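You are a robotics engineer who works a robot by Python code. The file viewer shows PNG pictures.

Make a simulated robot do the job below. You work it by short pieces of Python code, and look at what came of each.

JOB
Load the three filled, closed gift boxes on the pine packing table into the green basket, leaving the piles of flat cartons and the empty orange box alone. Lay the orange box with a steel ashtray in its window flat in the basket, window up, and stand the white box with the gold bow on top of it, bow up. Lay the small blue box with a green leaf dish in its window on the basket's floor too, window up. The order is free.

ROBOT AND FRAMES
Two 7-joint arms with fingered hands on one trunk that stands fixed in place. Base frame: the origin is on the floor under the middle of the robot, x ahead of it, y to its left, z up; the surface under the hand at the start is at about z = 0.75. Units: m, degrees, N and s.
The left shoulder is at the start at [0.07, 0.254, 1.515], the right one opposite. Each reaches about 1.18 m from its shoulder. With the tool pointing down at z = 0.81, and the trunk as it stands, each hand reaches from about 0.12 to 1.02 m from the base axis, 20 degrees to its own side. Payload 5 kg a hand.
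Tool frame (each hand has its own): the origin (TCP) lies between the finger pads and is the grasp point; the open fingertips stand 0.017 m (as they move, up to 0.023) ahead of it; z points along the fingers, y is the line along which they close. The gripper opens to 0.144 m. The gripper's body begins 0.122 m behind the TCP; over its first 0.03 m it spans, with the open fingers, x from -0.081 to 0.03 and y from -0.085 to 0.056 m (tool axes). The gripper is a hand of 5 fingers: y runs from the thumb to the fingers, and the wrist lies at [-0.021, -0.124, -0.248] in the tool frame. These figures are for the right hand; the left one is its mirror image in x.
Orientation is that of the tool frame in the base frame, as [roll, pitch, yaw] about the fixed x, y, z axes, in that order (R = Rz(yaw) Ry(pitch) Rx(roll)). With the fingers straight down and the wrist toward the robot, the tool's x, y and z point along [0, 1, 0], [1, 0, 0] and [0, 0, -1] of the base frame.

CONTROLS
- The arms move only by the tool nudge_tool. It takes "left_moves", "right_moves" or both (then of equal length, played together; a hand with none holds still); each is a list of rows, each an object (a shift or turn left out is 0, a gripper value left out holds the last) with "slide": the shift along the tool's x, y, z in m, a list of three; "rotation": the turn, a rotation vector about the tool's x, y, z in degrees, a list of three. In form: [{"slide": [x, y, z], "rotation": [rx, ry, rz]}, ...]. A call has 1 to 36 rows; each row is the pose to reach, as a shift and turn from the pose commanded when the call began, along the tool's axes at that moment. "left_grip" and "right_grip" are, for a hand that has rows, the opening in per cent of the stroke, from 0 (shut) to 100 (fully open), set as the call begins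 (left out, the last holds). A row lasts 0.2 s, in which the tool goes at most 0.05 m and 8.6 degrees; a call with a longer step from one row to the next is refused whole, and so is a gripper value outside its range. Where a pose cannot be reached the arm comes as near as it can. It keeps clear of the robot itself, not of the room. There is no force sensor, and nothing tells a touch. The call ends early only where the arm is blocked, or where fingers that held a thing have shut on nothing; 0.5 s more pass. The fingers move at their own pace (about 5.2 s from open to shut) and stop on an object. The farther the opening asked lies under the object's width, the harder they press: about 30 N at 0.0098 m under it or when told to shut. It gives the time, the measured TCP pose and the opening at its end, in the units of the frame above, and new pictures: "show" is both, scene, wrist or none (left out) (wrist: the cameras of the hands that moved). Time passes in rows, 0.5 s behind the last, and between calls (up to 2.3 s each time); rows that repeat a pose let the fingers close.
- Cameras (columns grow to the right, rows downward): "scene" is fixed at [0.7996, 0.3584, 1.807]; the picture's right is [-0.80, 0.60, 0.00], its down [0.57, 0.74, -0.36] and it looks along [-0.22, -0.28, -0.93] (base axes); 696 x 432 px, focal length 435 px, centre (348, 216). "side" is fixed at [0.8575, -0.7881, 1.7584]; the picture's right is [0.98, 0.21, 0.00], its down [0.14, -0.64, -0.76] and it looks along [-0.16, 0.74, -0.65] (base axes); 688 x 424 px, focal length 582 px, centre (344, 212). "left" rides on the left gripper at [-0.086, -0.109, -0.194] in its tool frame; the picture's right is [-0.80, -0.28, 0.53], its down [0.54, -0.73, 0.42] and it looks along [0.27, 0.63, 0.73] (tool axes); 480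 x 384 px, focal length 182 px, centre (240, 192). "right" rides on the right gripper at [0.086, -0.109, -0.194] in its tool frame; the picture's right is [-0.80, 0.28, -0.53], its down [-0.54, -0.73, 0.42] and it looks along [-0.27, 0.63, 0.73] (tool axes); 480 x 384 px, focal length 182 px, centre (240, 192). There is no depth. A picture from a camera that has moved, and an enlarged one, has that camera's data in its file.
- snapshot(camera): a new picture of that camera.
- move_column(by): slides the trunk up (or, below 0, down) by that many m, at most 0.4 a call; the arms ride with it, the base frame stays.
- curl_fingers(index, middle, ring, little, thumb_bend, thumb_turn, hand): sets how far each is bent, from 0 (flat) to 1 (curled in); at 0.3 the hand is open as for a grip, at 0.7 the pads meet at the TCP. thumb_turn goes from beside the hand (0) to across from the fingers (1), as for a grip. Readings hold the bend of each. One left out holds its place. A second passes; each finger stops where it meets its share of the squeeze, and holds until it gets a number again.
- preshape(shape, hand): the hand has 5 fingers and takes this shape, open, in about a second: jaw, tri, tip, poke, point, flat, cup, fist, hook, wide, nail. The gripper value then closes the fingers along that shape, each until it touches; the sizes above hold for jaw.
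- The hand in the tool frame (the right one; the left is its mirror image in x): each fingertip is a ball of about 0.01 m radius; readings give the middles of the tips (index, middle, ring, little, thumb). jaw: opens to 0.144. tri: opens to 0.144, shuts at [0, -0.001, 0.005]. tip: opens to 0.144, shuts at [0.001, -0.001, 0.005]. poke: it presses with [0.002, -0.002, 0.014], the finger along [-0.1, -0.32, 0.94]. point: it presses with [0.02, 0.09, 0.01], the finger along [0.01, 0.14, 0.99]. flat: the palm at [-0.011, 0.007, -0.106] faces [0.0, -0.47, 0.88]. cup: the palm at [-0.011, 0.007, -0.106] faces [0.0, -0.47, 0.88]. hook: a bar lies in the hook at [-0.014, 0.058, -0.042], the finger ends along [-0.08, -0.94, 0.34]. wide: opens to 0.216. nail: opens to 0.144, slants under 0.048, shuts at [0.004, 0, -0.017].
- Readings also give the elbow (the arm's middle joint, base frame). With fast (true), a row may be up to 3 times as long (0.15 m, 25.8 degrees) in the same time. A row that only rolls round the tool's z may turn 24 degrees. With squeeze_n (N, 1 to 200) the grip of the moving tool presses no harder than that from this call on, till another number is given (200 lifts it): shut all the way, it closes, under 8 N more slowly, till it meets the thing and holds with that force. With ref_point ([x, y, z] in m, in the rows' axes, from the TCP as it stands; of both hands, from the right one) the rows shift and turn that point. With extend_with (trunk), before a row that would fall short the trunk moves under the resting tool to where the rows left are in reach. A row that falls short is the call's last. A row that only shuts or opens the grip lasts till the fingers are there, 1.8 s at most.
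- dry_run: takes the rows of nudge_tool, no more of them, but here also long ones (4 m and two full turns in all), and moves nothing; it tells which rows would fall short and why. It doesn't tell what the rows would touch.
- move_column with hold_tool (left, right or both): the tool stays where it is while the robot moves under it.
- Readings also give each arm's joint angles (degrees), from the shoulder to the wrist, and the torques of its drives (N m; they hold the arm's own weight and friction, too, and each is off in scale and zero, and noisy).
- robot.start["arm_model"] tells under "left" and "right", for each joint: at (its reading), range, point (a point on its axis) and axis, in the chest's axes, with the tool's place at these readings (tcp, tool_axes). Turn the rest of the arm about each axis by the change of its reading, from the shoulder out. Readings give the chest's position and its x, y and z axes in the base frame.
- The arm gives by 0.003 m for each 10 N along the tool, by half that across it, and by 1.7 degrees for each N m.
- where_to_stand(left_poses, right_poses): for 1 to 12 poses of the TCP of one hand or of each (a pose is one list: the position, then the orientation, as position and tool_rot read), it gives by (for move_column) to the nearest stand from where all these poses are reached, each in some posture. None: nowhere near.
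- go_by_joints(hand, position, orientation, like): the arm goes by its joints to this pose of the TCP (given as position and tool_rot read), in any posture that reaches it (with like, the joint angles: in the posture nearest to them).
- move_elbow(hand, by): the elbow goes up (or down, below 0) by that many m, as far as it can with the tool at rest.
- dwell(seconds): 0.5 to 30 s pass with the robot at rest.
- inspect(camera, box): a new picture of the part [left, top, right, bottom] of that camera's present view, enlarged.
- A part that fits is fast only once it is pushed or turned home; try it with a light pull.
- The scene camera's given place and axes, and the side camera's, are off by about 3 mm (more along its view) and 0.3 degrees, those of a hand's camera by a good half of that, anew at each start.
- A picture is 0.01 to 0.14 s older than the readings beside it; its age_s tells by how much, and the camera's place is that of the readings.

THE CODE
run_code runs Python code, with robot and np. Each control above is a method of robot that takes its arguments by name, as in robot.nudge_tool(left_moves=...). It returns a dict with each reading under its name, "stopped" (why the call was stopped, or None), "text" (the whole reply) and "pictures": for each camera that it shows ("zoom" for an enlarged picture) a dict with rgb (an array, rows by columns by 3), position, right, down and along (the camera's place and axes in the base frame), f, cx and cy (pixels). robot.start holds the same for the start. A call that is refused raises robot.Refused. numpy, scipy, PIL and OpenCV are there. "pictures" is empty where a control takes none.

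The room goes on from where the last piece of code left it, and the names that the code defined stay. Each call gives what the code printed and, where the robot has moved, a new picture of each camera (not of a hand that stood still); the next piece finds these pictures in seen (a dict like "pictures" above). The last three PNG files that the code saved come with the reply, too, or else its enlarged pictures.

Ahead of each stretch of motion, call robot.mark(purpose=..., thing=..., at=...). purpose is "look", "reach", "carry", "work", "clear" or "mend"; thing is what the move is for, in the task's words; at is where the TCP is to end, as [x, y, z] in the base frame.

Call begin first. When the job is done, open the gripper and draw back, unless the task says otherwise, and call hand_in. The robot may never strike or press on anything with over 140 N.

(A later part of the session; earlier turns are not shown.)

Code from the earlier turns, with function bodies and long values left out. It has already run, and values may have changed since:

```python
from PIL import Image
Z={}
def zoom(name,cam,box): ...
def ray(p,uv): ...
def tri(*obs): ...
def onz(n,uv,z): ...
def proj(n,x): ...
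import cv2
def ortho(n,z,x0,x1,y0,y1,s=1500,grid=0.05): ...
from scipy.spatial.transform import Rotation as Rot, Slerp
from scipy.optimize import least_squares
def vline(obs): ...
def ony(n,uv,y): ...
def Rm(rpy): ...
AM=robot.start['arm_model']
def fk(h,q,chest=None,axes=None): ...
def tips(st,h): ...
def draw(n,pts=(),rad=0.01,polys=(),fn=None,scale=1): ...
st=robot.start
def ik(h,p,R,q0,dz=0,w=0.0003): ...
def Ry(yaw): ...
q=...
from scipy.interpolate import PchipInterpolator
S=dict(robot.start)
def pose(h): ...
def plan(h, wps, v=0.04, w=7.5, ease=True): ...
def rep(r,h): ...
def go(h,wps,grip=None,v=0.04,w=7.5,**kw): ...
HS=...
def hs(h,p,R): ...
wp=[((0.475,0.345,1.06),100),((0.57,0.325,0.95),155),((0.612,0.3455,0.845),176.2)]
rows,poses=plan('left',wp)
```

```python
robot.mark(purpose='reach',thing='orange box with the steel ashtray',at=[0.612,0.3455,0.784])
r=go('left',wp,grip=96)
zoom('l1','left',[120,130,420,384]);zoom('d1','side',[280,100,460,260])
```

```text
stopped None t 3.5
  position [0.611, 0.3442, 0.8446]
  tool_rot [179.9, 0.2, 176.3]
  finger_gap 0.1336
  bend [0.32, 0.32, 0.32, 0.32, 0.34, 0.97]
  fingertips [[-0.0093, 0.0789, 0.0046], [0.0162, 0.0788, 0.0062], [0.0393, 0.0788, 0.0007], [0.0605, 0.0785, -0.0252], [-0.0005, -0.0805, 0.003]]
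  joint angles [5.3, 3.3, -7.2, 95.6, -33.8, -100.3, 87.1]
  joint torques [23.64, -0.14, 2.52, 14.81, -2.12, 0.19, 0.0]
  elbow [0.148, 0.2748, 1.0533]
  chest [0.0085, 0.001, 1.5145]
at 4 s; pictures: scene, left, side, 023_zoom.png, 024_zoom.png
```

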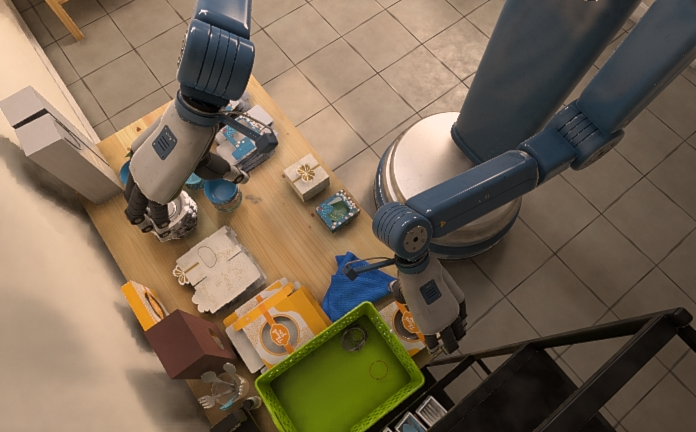

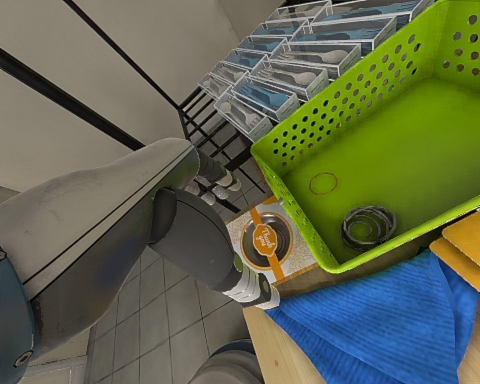

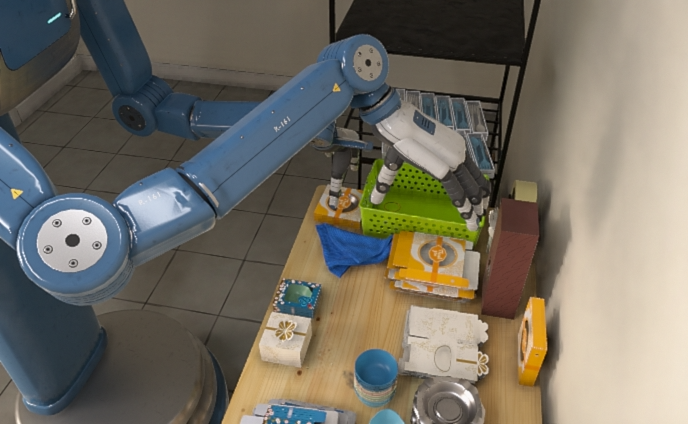

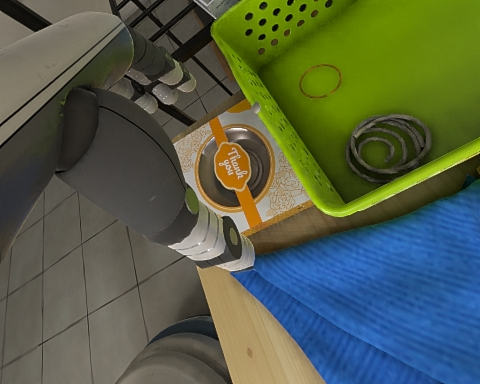

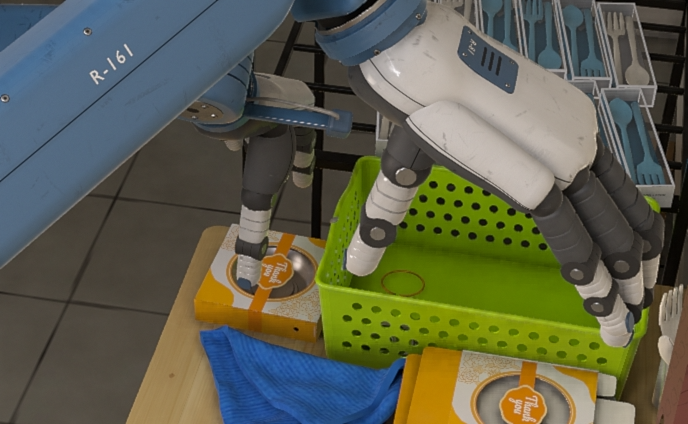

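```python
Z['lA']=seen['left']
zoom('l2','left',[205,180,345,300])
def box(c,sx,sy,yaw,z):
    a=np.radians(yaw);u=np.array([np.cos(a),np.sin(a)]);v=np.array([-u[1],u[0]])
    return [np.r_[np.array(c[:2])+i*u*sx/2+j*v*sy/2,z] for i,j in((-1,-1),(1,-1),(1,1),(-1,1))]
draw('l2',tips(S,'left'),polys=[box((0.607,0.346),.12,.12,-3.75,0.7886),box((0.607,0.346),.12,.12,-3.75,0.759)],fn='a.png',scale=2)
a=ortho('l2',0.7886,0.52,0.70,0.25,0.44,s=3000,grid=0.02);b=ortho('s_or',0.7886,0.52,0.70,0.25,0.44,s=3000,grid=0.02)
Image.fromarray(np.hstack([a,b])).save('b.png')
zoom('l3','left',[235,0,480,285])
Image.fromarray(np.hstack([ortho('l3',0.763,0.64,0.99,0.22,0.48,s=2200,grid=0.02),ortho('s_basket',0.763,0.64,0.99,0.22,0.48,s=2200,grid=0.02)])).save('c.png')
```

```text
at 4 s; pictures: a.png, b.png, c.png
```

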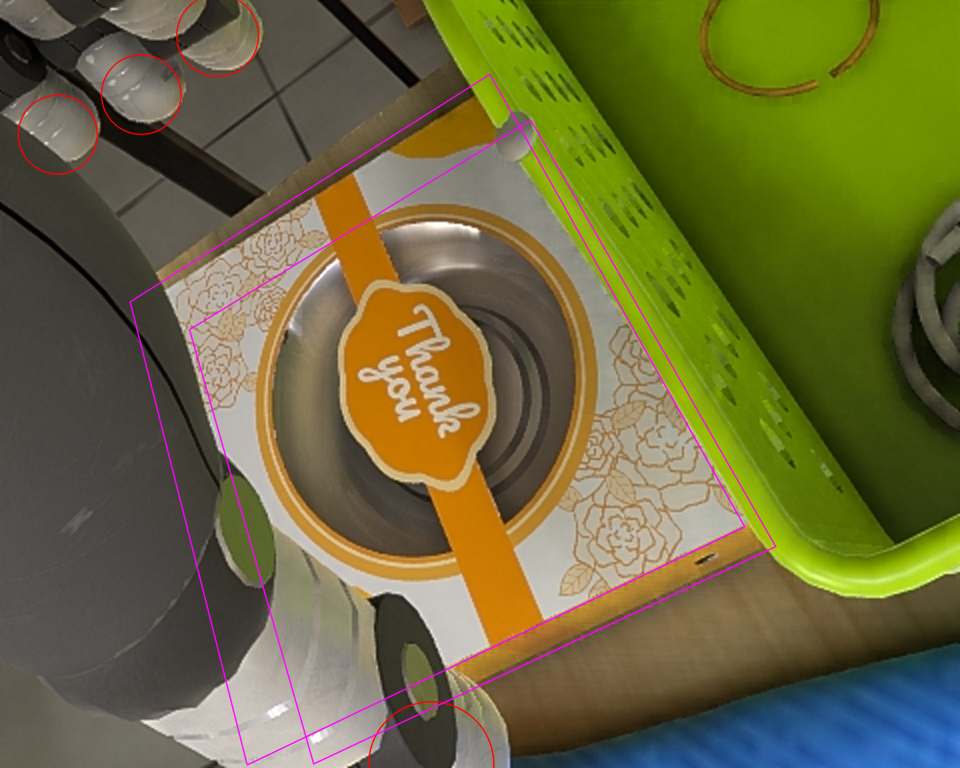

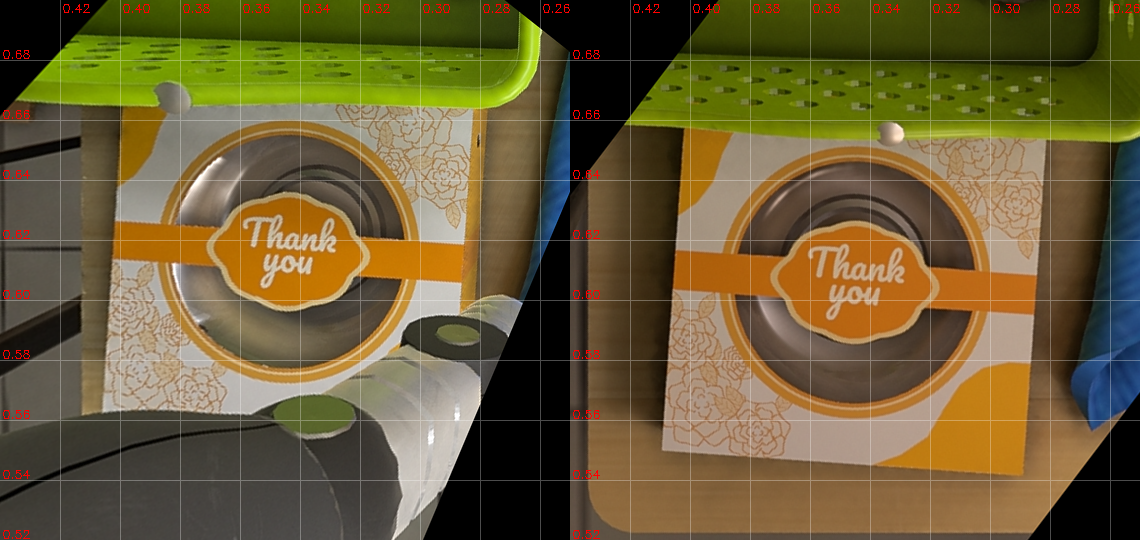

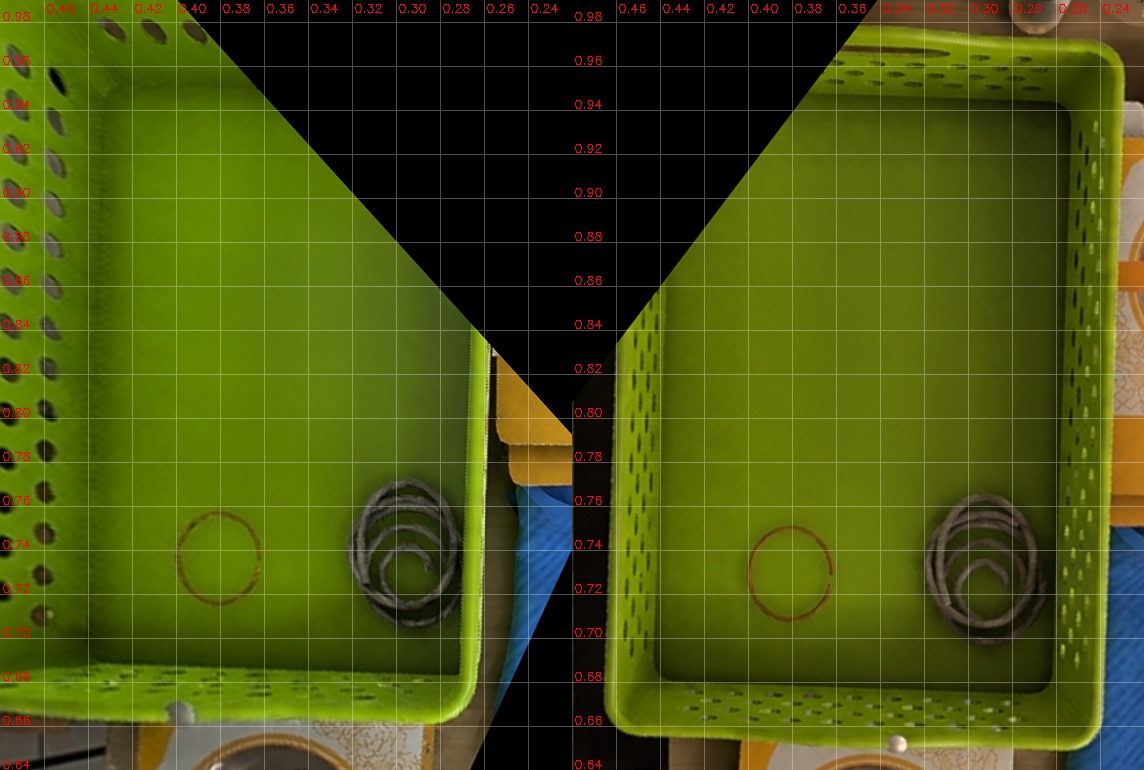

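```python
zoom('d2','side',[300,150,400,230]);zoom('s2','scene',[380,270,490,370])
draw('d2',tips(S,'left'),fn='a.png',scale=1.5);draw('s2',tips(S,'left'),fn='b.png',scale=1.5)
draw('l1',tips(S,'left'),fn='c.png',scale=2)
p,R=pose('left');print(p+R@[-0.086,-0.109,-0.194],Z['l2']['position'],R.T@Z['l2']['along'])
```

```text
[0.68908925 0.22958339 1.03870848] [0.6902 0.2298 1.0392] [0.2667416  0.62527858 0.73336579]
at 4 s; pictures: a.png, b.png, c.png
```

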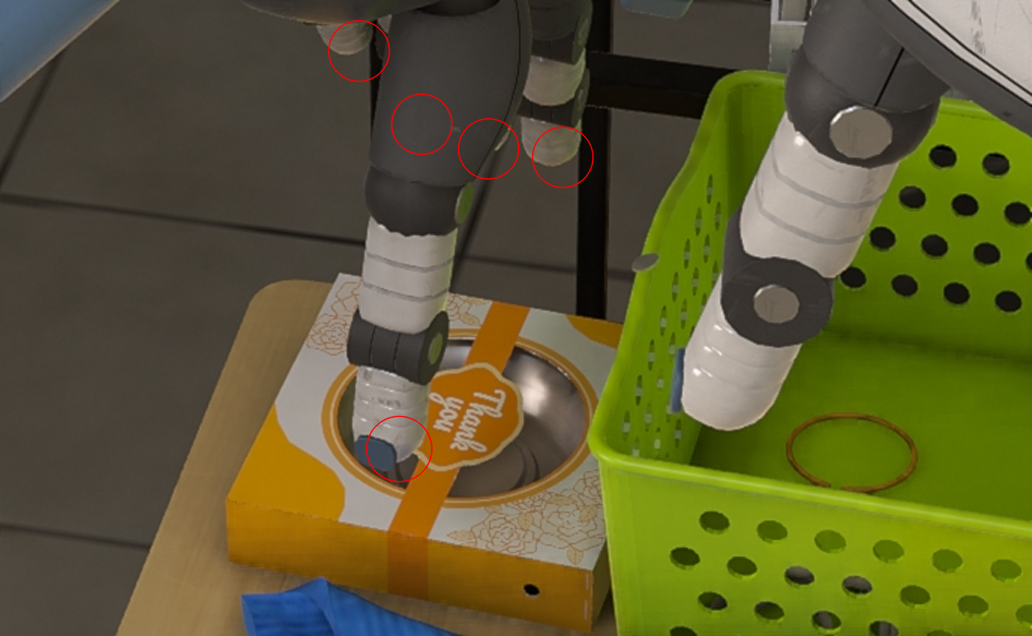

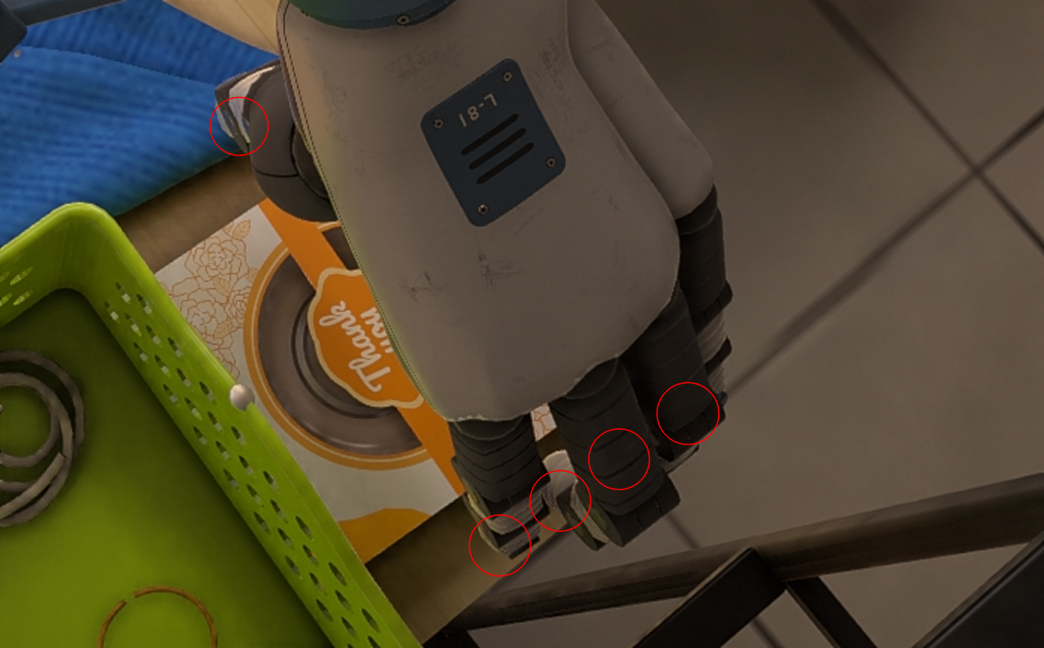

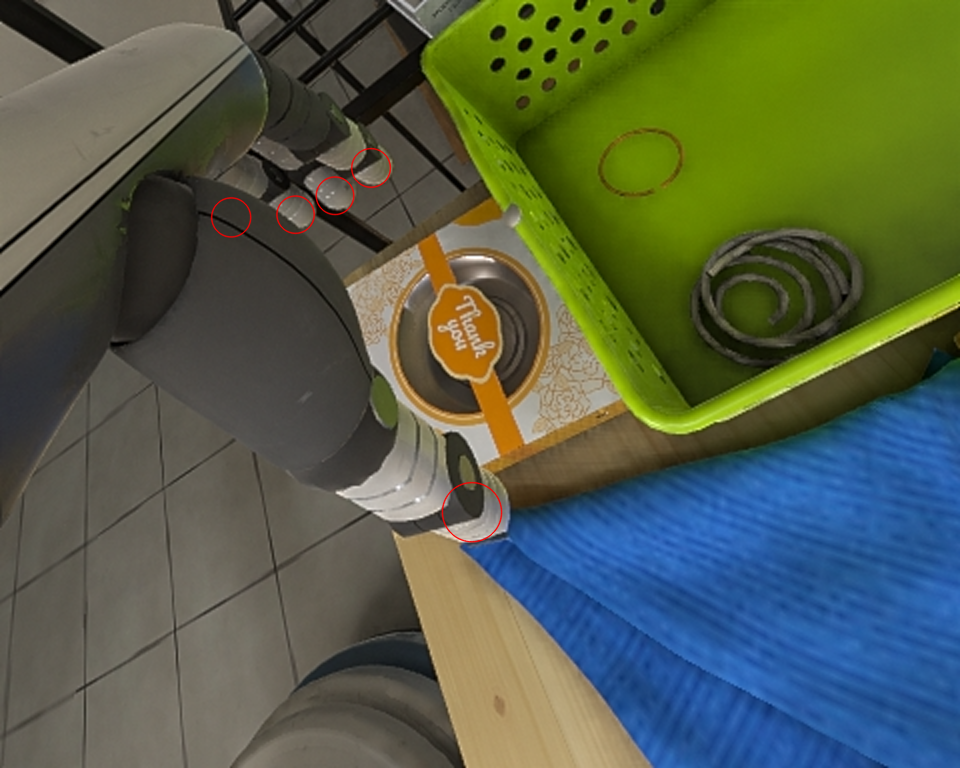

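```python
def camof(n):
    return {'s':'scene','d':'side','l':'left','r':'right'}[n[0]] if n not in('side0',) else 'side'
F={
'oA':[('s_or',(360,31)),('d_or',(107,244)),('l_or',(331,290))],
'oB':[('s_or',(519,253)),('d_or',(198,61)),('l_or',(225,340))],
'oD':[('d_or',(406,306)),('l_or',(278,204))],
'r1':[('s_or',(243,108)),('l2',(270.5,311)),('d_or',(272,278)),('l_or',(298,239))],
'r2':[('s_or',(266,95)),('l2',(246,322.5)),('d_or',(240,272)),('l_or',(304,248))],
'r3':[('s_or',(400,340)),('l2',(177,86)),('d_or',(355,90)),('l_or',(204,289))],
'r4':[('s_or',(423,323)),('l2',(157.5,98)),('d_or',(325,84)),('l_or',(208,298))],
'hole':[('d_or',(357,321)),('l2',(353,279.5))],
'band':[('s_coil',(370,317)),('d2',(851/1.5,452/1.5)),('l1',(320.3,81))],
'bead':[('s_or',(229,260)),('d_or',(450,52)),('l_coil',(112,267)),('l2',(257,68))],
'coilend':[('s_coil',(284,147)),('l1',(355,136))],
'b1':[('s_small',(421,200)),('d_small',(254,137)),('l_small',(393,256))],
'b2':[('s_small',(494,288)),('d_small',(294,32)),('l_small',(275,320))],
'b3':[('s_small',(378,370)),('d_small',(451,58)),('l_small',(173,250))],
'b4':[('s_small',(306,280)),('d_small',(416,163)),('l_small',(274,191))],
'b3b':[('s_small',(379,386)),('l_small',(172,272))],
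'b2b':[('s_small',(493,305)),('l_small',(271,343))],
'w1':[('s_small',(287,54)),('d_small',(199,301))],
'w2':[('s_small',(367,150)),('d_small',(250,169)),('l_small',(456,184))],
'w3':[('s_small',(256,226)),('d_small',(409,195)),('l_small',(330,127))],
'w4':[('s_small',(178,126)),('d_small',(365,331)),('l_small',(463,46))],
'w3b':[('s_small',(262,256)),('l_small',(314,178)),('d_small',(412,258))],
'knot':[('s_small',(297,309)),('d_small',(437,199))],
'knot2':[('s_small',(178,149)),('d_small',(361,414))],
'crumb':[('s_small',(183,229)),('d_small',(446,342)),('l_small',(329,93))],
}
tl=tips(S,'left');tl0=tips(robot.start,'left');tr0=tips(robot.start,'right')
KN=[('d2',(389/1.5,432/1.5),tl[4]),('d2',(551/1.5,140/1.5),tl[0]),('d2',(347/1.5,29/1.5),tl[3]),('s2',(502/1.5,527/1.5),tl[0]),('s2',(562/1.5,481/1.5),tl[1]),('s2',(246/1.5,108/1.5),tl[4]),
('l2',(110,15),tl[0]),('l2',(72,42),tl[1]),('l2',(31,62),tl[2]),('l1',(240,254),tl[4]),('d_hand',(211,320),tr0[4]),('s_shelf',(201,98),tl0[0]),('s_shelf',(291,173),tl0[3])]
CN=['scene','side','left','right']
def corr(p,c):
    B=np.array([p['right'],p['down'],p['along']]).T;B2=B@Rot.from_rotvec(np.radians(c[3:])).as_matrix()
    q=dict(p);q['position']=p['position']+B@c[:3]/1000;q['right'],q['down'],q['along']=B2.T;return q
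def bundle():
    names=list(F);X0=np.array([tri(*F[n])[0] for n in names])
    sig=np.array([[3,3,5,.3,.3,.3]]*2+[[1.8,1.8,3,.18,.18,.18]]*2)
    def res(x):
        C=x[:24].reshape(4,6);X=x[24:].reshape(-1,3);out=[(C/sig).ravel()];cache={}
        def e(n,uv,P,s):
            if n not in cache: cache[n]=corr(Z[n],C[CN.index(camof(n))])
            p=cache[n];d=(P-p['position'])@p['along'];return (proj(p,P)-uv)/p['f']*d/s
        for n,P in zip(names,X):
            for im,uv in F[n]: out.append(e(im,uv,P,0.0012 if im in('l_or','l_small','l_coil') else 0.0006))
        for im,uv,P in KN: out.append(e(im,uv,P,0.0025))
        return np.concatenate(out)
    s=least_squares(res,np.r_[np.zeros(24),X0.ravel()],x_scale=np.r_[sig.ravel(),np.full(X0.size,.002)],loss='soft_l1')
    return s.x[:24].reshape(4,6),dict(zip(names,s.x[24:].reshape(-1,3))),s
CC,PT,s=bundle();print(CC.round(2),np.sqrt(np.mean(s.fun**2)))
for k,v in PT.items():print(k,v.round(4))
def C(n): return corr(Z[n],CC[CN.index(camof(n))])
Image.fromarray(np.hstack([ortho(C(n),PT['r1'][2],0.52,0.70,0.25,0.44,s=3000,grid=0.02) for n in('l2','s_or')])).save('b.png')
Image.fromarray(np.hstack([ortho(C(n),PT['band'][2]-.001,0.64,0.99,0.22,0.48,s=2200,grid=0.02) for n in('l3','s_basket')])).save('c.png')
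```

```text
[[ 0.04  1.55 -4.73 -0.25 -0.22  0.05]
 [ 0.59 -0.43  1.05 -0.26  0.14 -0.03]
 [-1.2   0.91 -0.15 -0.03  0.02  0.07]
 [ 0.   -0.    0.   -0.   -0.    0.  ]] 1.4378134556627773
oA [0.5464 0.2923 0.7788]
oB [0.5544 0.4135 0.7779]
oD [0.6677 0.2835 0.7775]
r1 [0.6135 0.2873 0.7787]
r2 [0.6009 0.2885 0.778 ]
r3 [0.6221 0.4094 0.7771]
r4 [0.6092 0.4101 0.7775]
hole [0.6482 0.2851 0.7644]
band [0.7364 0.3847 0.7548]
bead [0.6724 0.3383 0.8605]
coilend [0.724  0.3134 0.7651]
b1 [ 0.5357 -0.019   0.7799]
b2 [0.5357 0.0565 0.782 ]
b3 [0.6251 0.0566 0.7816]
b4 [ 0.6249 -0.0185  0.7805]
b3b [0.6249 0.0559 0.7506]
b2b [0.5349 0.0555 0.7496]
w1 [ 0.5485 -0.143   0.8043]
w2 [ 0.5478 -0.0583  0.8035]
w3 [ 0.6323 -0.0579  0.8042]
w4 [ 0.6323 -0.1427  0.8043]
w3b [ 0.6325 -0.059   0.7532]
knot [ 0.6356 -0.0169  0.7513]
knot2 [ 0.6323 -0.155   0.7523]
crumb [ 0.6628 -0.1055  0.7533]
at 4 s; pictures: b.png, c.png
```

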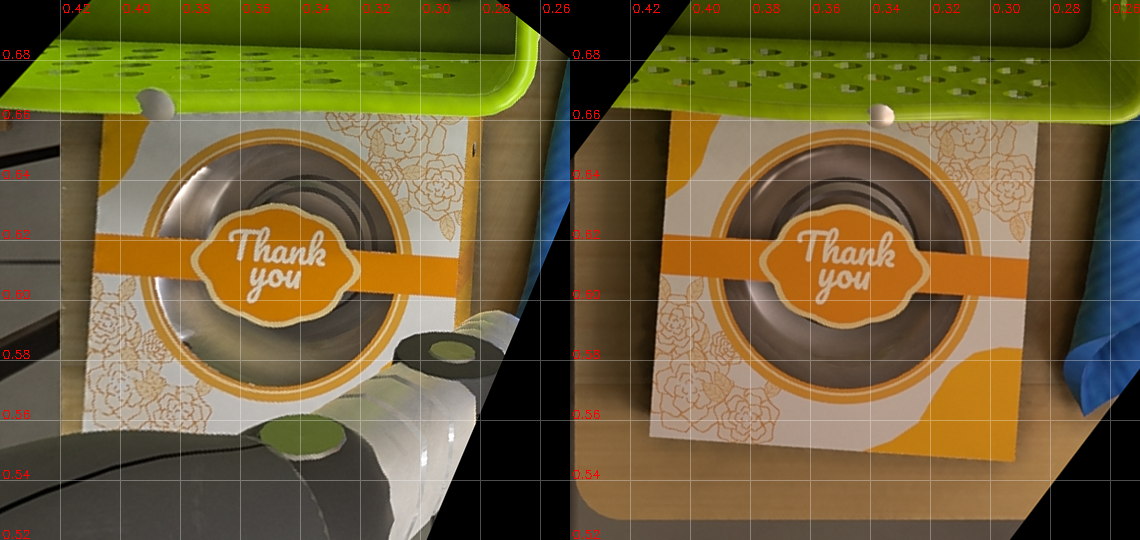

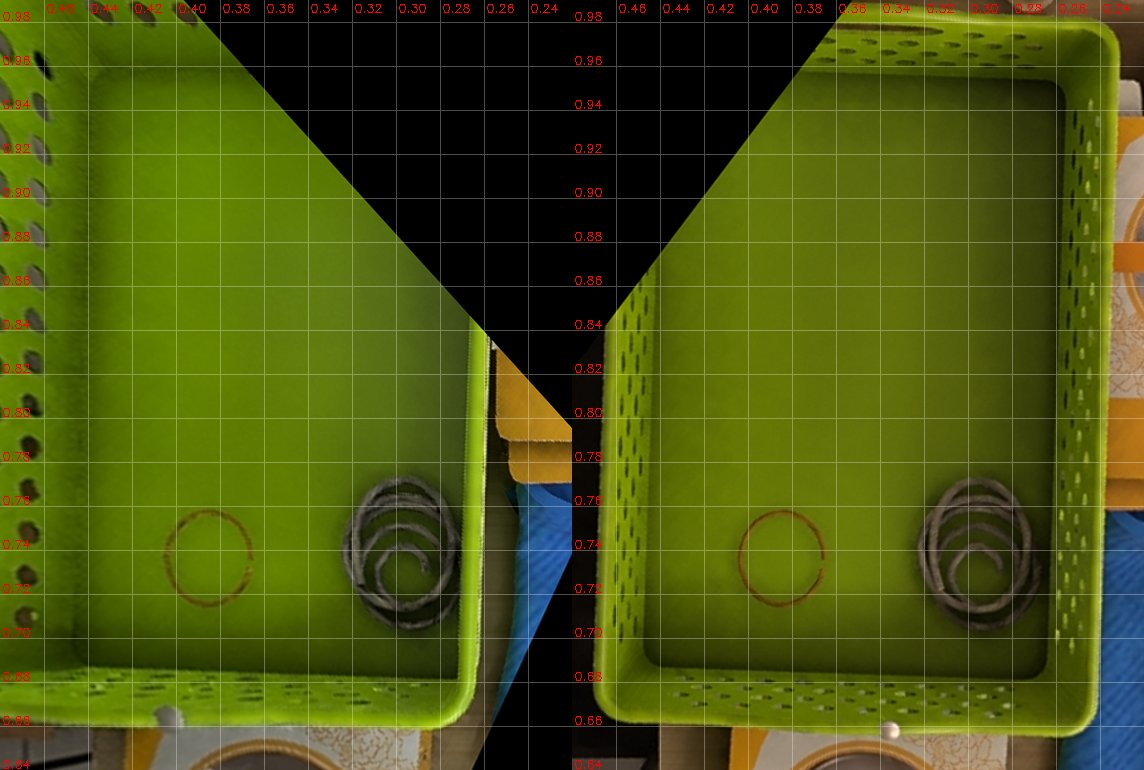

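```python
robot.mark(purpose='reach',thing='orange box with the steel ashtray',at=[0.616,0.349,0.7715])
r=go('left',[((0.616,0.3492,0.7715),176.1)],v=0.025)
hold=[{'slide':[0,0,0]}]
r=robot.nudge_tool(left_moves=hold,left_grip=0,squeeze_n=14);rep(r,'left')
zoom('l4','left',[150,130,400,340]);zoom('d4','side',[300,150,400,240])
```

```text
stopped None t 5.7
  position [0.6161, 0.3491, 0.7737]
  tool_rot [179.9, 0.0, 176.1]
  finger_gap 0.1336
  bend [0.32, 0.32, 0.32, 0.32, 0.34, 0.97]
  fingertips [[-0.0093, 0.0789, 0.0046], [0.0162, 0.0788, 0.0062], [0.0393, 0.0788, 0.0007], [0.0605, 0.0785, -0.0252], [-0.0005, -0.0805, 0.003]]
  joint angles [6.7, 8.5, -13.5, 85.8, -27.1, -95.4, 97.0]
  joint torques [24.32, 2.0, 4.98, 14.34, -2.1, -0.34, -0.03]
  elbow [0.1587, 0.3174, 1.057]
  chest [0.0085, 0.0012, 1.5145]
stopped None t 7.3
  position [0.6161, 0.3492, 0.7732]
  tool_rot [179.9, 0.0, 176.1]
  finger_gap 0.1141
  bend [0.38, 0.38, 0.38, 0.42, 0.39, 0.98]
  fingertips [[-0.0087, 0.0676, 0.0058], [0.0163, 0.0676, 0.0048], [0.0392, 0.0682, -0.0005], [0.0593, 0.0654, -0.0203], [-0.0011, -0.0682, 0.0047]]
  joint angles [6.7, 8.5, -13.5, 85.7, -27.1, -95.4, 97.0]
  joint torques [23.85, 1.96, 4.98, 14.67, -2.1, -0.32, 0.02]
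  elbow [0.1587, 0.3174, 1.057]
  chest [0.0086, 0.0012, 1.5144]
at 7 s; pictures: scene, left, side, 032_zoom.png, 033_zoom.png
```

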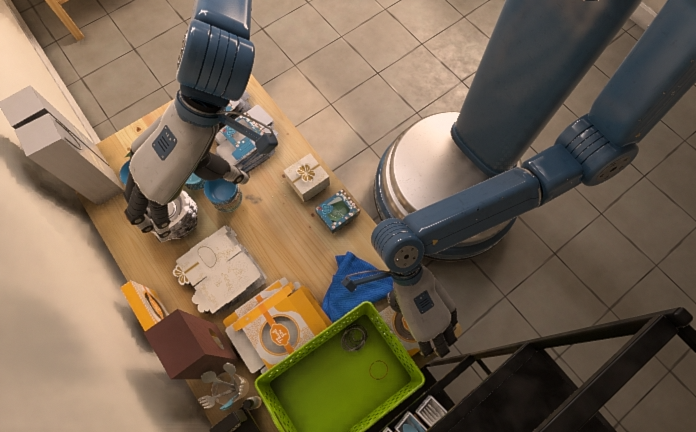

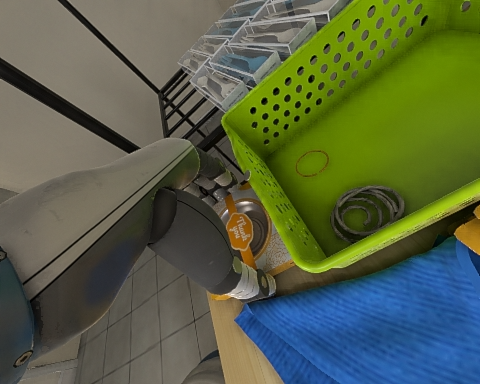

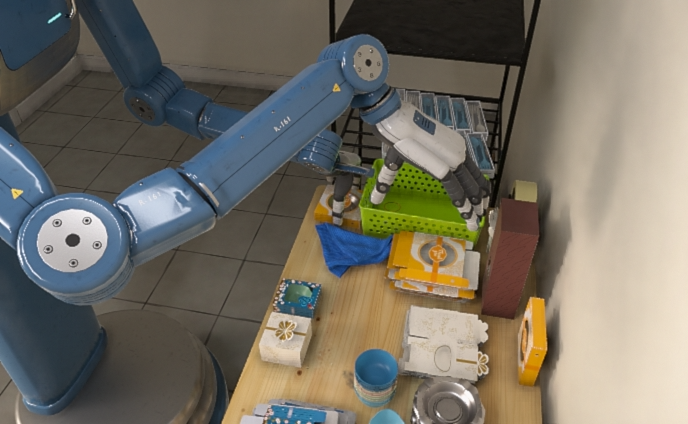

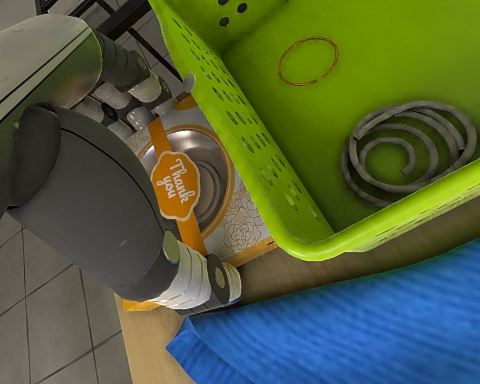

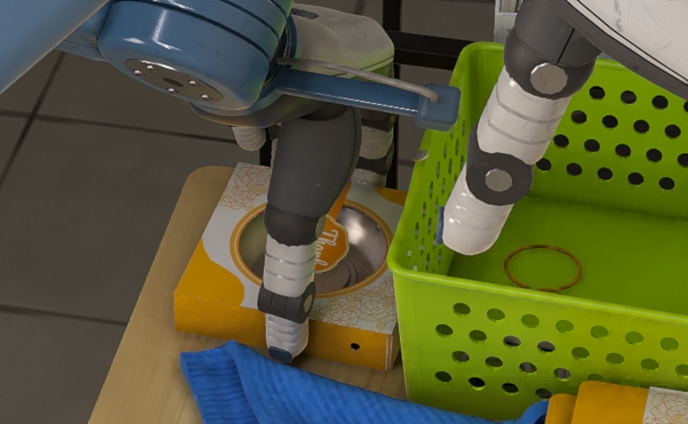

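```python
Pg,Rg=pose('left')
robot.mark(purpose='carry',thing='orange box with the steel ashtray',at=[0.853,0.331,0.777])
r=go('left',[((0.601,0.345,0.825),176.1),((0.602,0.335,0.915),170)],v=0.03)
zoom('l5','left',[150,130,400,340]);zoom('d5','side',[280,110,420,230])
```

```text
stopped None t 9.2
  position [0.6035, 0.3353, 0.9168]
  tool_rot [-179.9, 0.0, 169.8]
  finger_gap 0.1141
  bend [0.38, 0.38, 0.38, 0.42, 0.39, 0.98]
  fingertips [[-0.0093, 0.0682, 0.0061], [0.0163, 0.0676, 0.0048], [0.0392, 0.0682, -0.0005], [0.0603, 0.0659, -0.0201], [-0.0011, -0.0682, 0.0047]]
  joint angles [6.0, 11.4, -14.5, 106.3, -26.0, -109.2, 84.5]
  joint torques [23.82, 2.53, 6.32, 14.93, -1.89, 0.3, -0.05]
  elbow [0.1506, 0.3376, 1.0603]
  chest [0.0086, 0.0011, 1.5147]
at 9 s; pictures: scene, left, side, 036_zoom.png, 037_zoom.png
```

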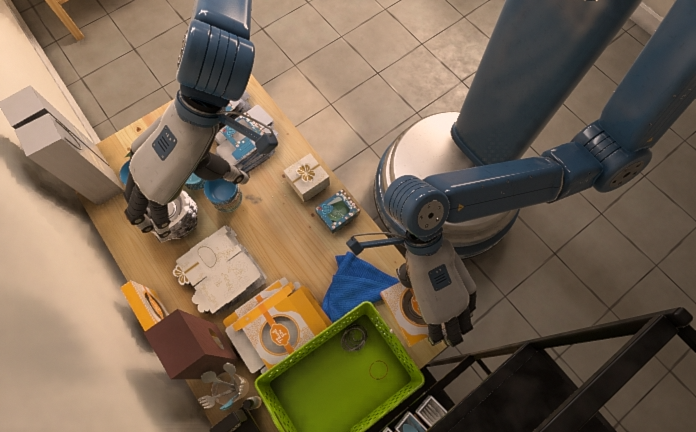

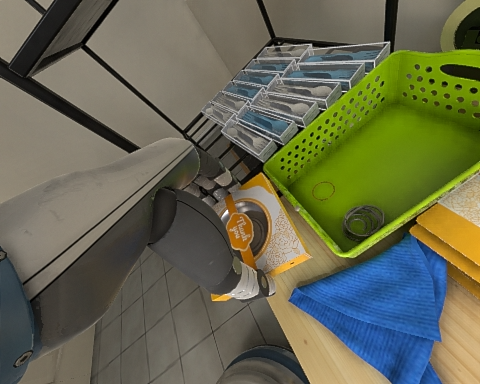

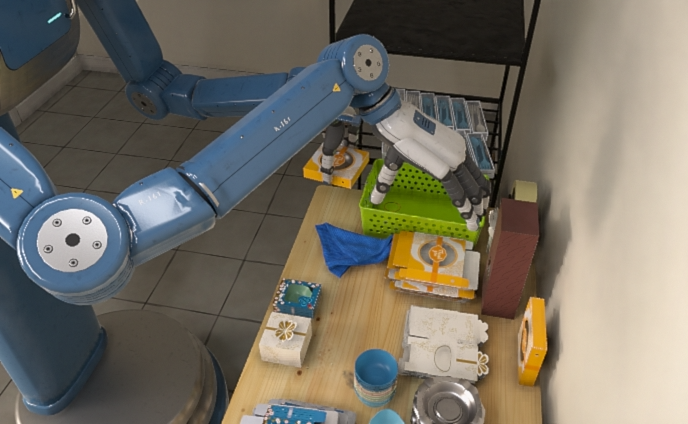

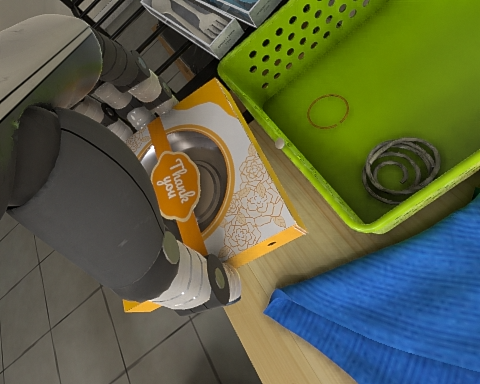

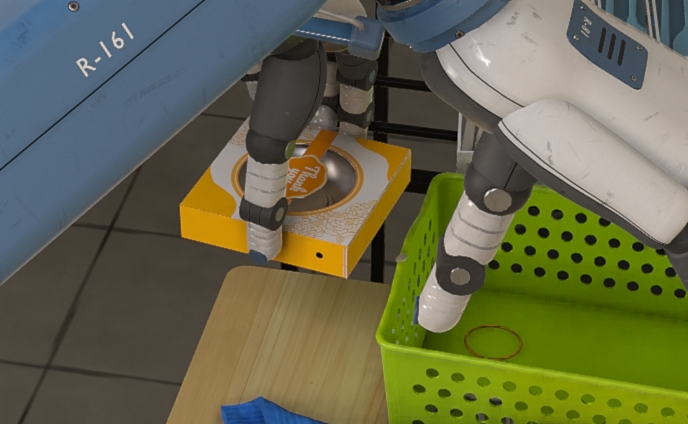

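```python
wp=[((0.72,0.322,0.93),132),((0.835,0.329,0.915),92),((0.853,0.331,0.885),88.1)]
rows,poses=plan('left',wp)
for p,R in poses:
    c,r_=hs('left',p,R);print(p.round(3),'ymax',round((c[:,1]+r_).max(),3),'xmax',round((c[:,0]+r_).max(),3))
d=robot.dry_run(left_moves=rows)['text'];print(d)
if 'every row is in reach' in d:
    r=go('left',wp)
    zoom('l6','left',[130,90,430,350]);zoom('d6','side',[350,70,530,250]);zoom('s6','scene',[235,290,445,432])
```

```text
[0.611 0.334 0.918] ymax 0.442 xmax 0.695
[0.628 0.331 0.922] ymax 0.441 xmax 0.699
[0.65  0.327 0.925] ymax 0.438 xmax 0.704
[0.672 0.325 0.928] ymax 0.435 xmax 0.733
[0.693 0.323 0.929] ymax 0.433 xmax 0.762
[0.714 0.322 0.93 ] ymax 0.431 xmax 0.789
[0.735 0.322 0.93 ] ymax 0.429 xmax 0.816
[0.754 0.323 0.929] ymax 0.426 xmax 0.839
[0.772 0.324 0.928] ymax 0.421 xmax 0.861
[0.791 0.325 0.925] ymax 0.416 xmax 0.886
[0.812 0.327 0.921] ymax 0.413 xmax 0.911
[0.836 0.329 0.915] ymax 0.412 xmax 0.939
[0.849 0.331 0.893] ymax 0.419 xmax 0.952
[0.853 0.331 0.885] ymax 0.421 xmax 0.957
every row is in reach
left fingertips at the last pose, as now bent (base frame): [[0.919, 0.32, 0.877], [0.92, 0.345, 0.878], [0.921, 0.368, 0.883], [0.919, 0.389, 0.903], [0.784, 0.332, 0.88]]
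stopped None t 13.5
  position [0.8522, 0.3316, 0.8838]
  tool_rot [-180.0, 0.0, 88.3]
  finger_gap 0.1141
  bend [0.38, 0.38, 0.38, 0.42, 0.39, 0.99]
  fingertips [[-0.0093, 0.0682, 0.0061], [0.0163, 0.0676, 0.0048], [0.0392, 0.0682, -0.0005], [0.0603, 0.0659, -0.0201], [0.0001, -0.0687, 0.0035]]
  joint angles [28.3, 26.8, -26.7, 74.3, 24.5, -55.1, 16.7]
  joint torques [39.83, 8.3, 14.74, 13.72, -0.09, 2.36, -0.1]
  elbow [0.2987, 0.4485, 1.1557]
  chest [0.0097, 0.0014, 1.5151]
at 14 s; pictures: scene, left, side, 041_zoom.png, 042_zoom.png, 043_zoom.png
```

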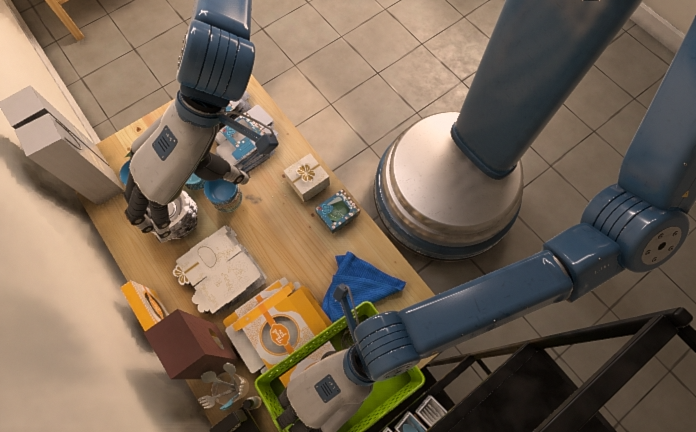

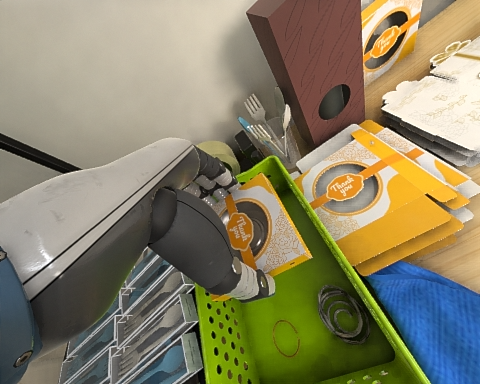

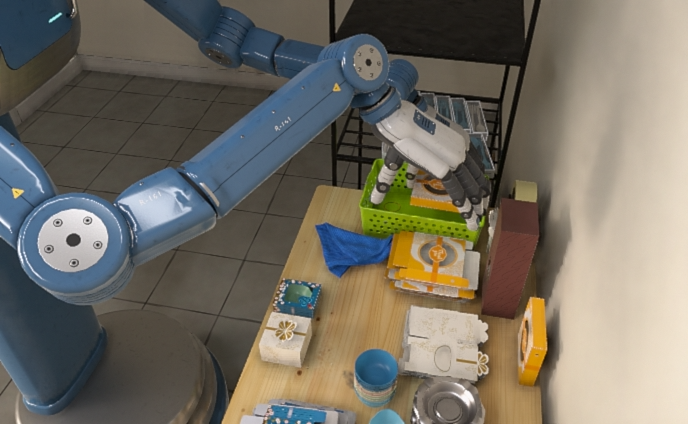

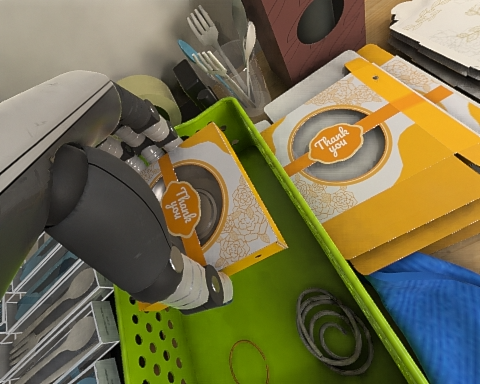

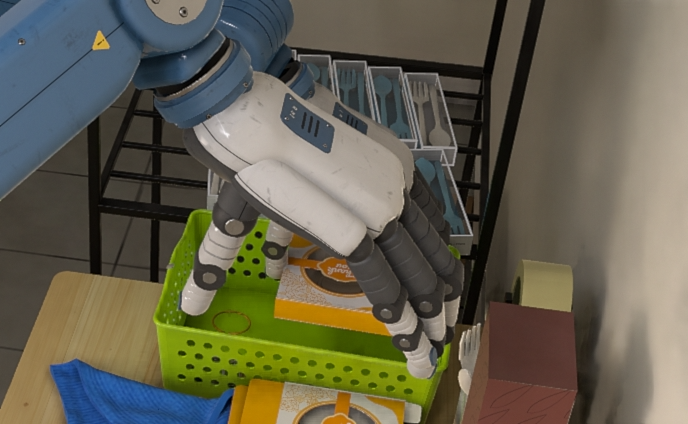

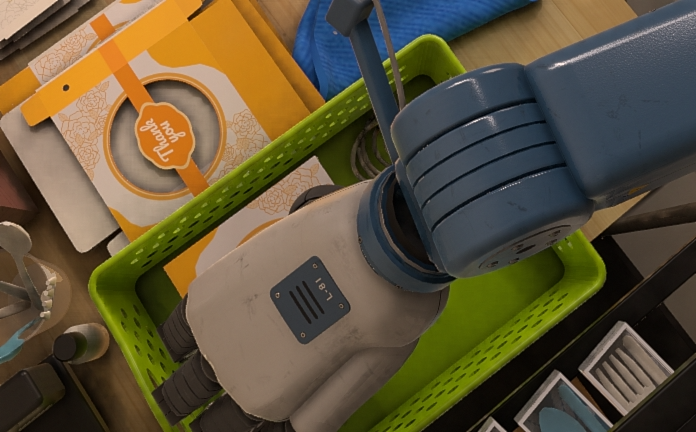

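```python
zoom('s7','scene',[245,350,365,432])
Image.fromarray(np.hstack([ortho(C('s7'),0.915,0.84,0.99,0.24,0.40,s=3500,grid=0.02),ortho(C('s7'),0.852,0.84,0.99,0.24,0.40,s=3500,grid=0.02)])).save('a.png')
print(tri((C('s6'),(315,156)),(C('d6'),(276,297)),(C('l6'),(277,241))))
print(tri((C('s6'),(163,267)),(C('l6'),(214,122))))
print('bottom',tri((C('d6'),(275,319)),(C('l6'),(288,247))))
Image.fromarray(np.hstack([ortho(C('l6'),0.754,0.64,0.99,0.22,0.48,s=2200,grid=0.02),ortho(C('s6'),0.754,0.64,0.99,0.22,0.48,s=2200,grid=0.02)])).save('c.png')
```

```text
(array([0.7907, 0.277 , 0.8885]), [0.0002, 0.0005, 0.0004])
(array([0.9118, 0.2727, 0.8858]), [0.0005, 0.0005])
bottom (array([0.7913, 0.2762, 0.8603]), [0.0001, 0.0001])
at 14 s; pictures: a.png, c.png
```

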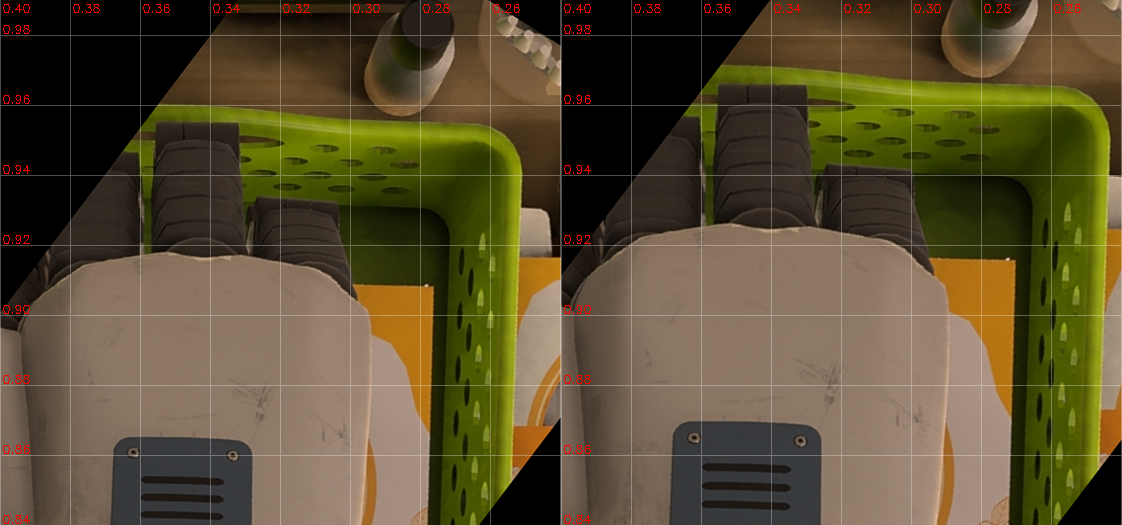

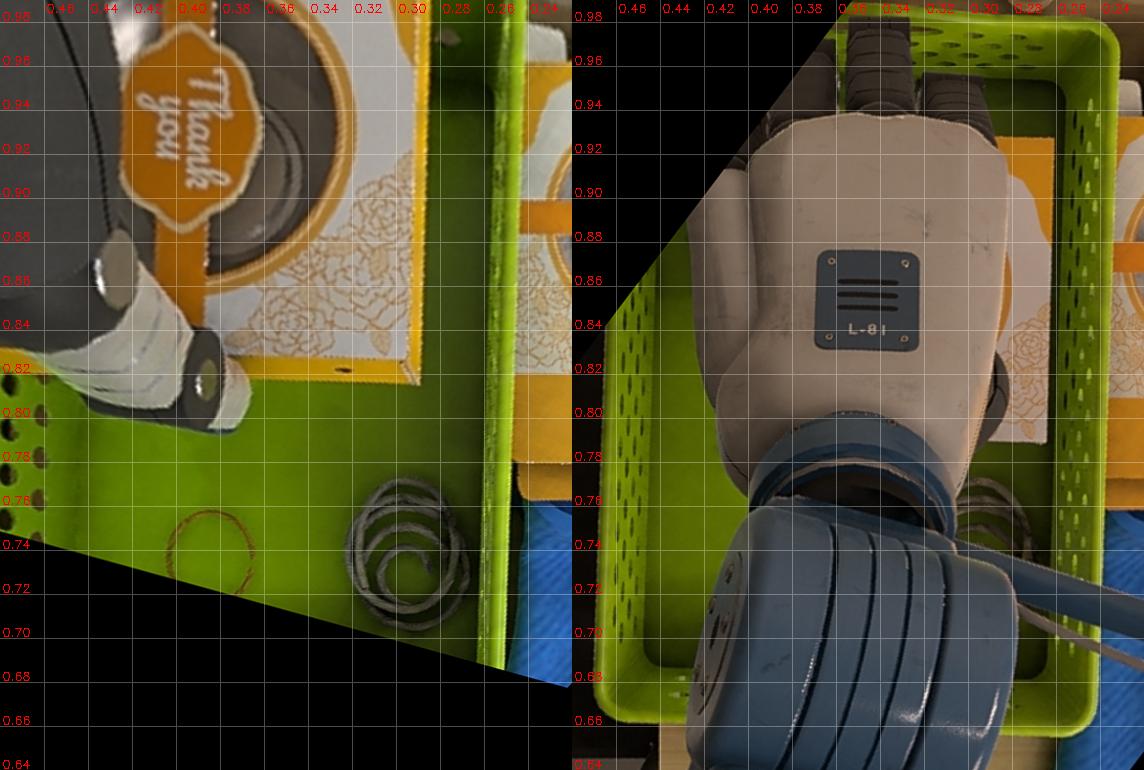

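```python
r=go('left',[((0.853,0.3315,0.7762),88.2)],v=0.025)
zoom('l7','left',[130,90,430,350]);zoom('s8','scene',[235,290,445,432])
draw(C('l7'),polys=[[(0.7915,0.277,0.781),(0.9126,0.2727,0.781),(0.9126,0.2727,0.753),(0.7915,0.277,0.753)]],fn='a.png',scale=2)
Image.fromarray(Z['s8']['rgb']).save('b.png')
Image.fromarray(np.hstack([Z['l6']['rgb'],Z['l7']['rgb']])).save('c.png')
```

```text
stopped None t 15.4
  position [0.8523, 0.3308, 0.7762]
  tool_rot [179.8, 0.1, 88.2]
  finger_gap 0.114
  bend [0.38, 0.37, 0.38, 0.42, 0.39, 0.98]
  fingertips [[-0.0081, 0.068, 0.0051], [0.0159, 0.0696, 0.0043], [0.0386, 0.0697, 0.0], [0.0603, 0.0659, -0.0201], [0.0001, -0.0687, 0.0035]]
  joint angles [28.6, 21.9, -28.0, 58.5, 23.6, -41.8, 12.8]
  joint torques [38.18, 8.36, 11.54, 13.76, 0.08, 2.04, -0.02]
  elbow [0.304, 0.4122, 1.1464]
  chest [0.0094, 0.0011, 1.5152]
at 15 s; pictures: scene, left, side, a.png, b.png, c.png
```

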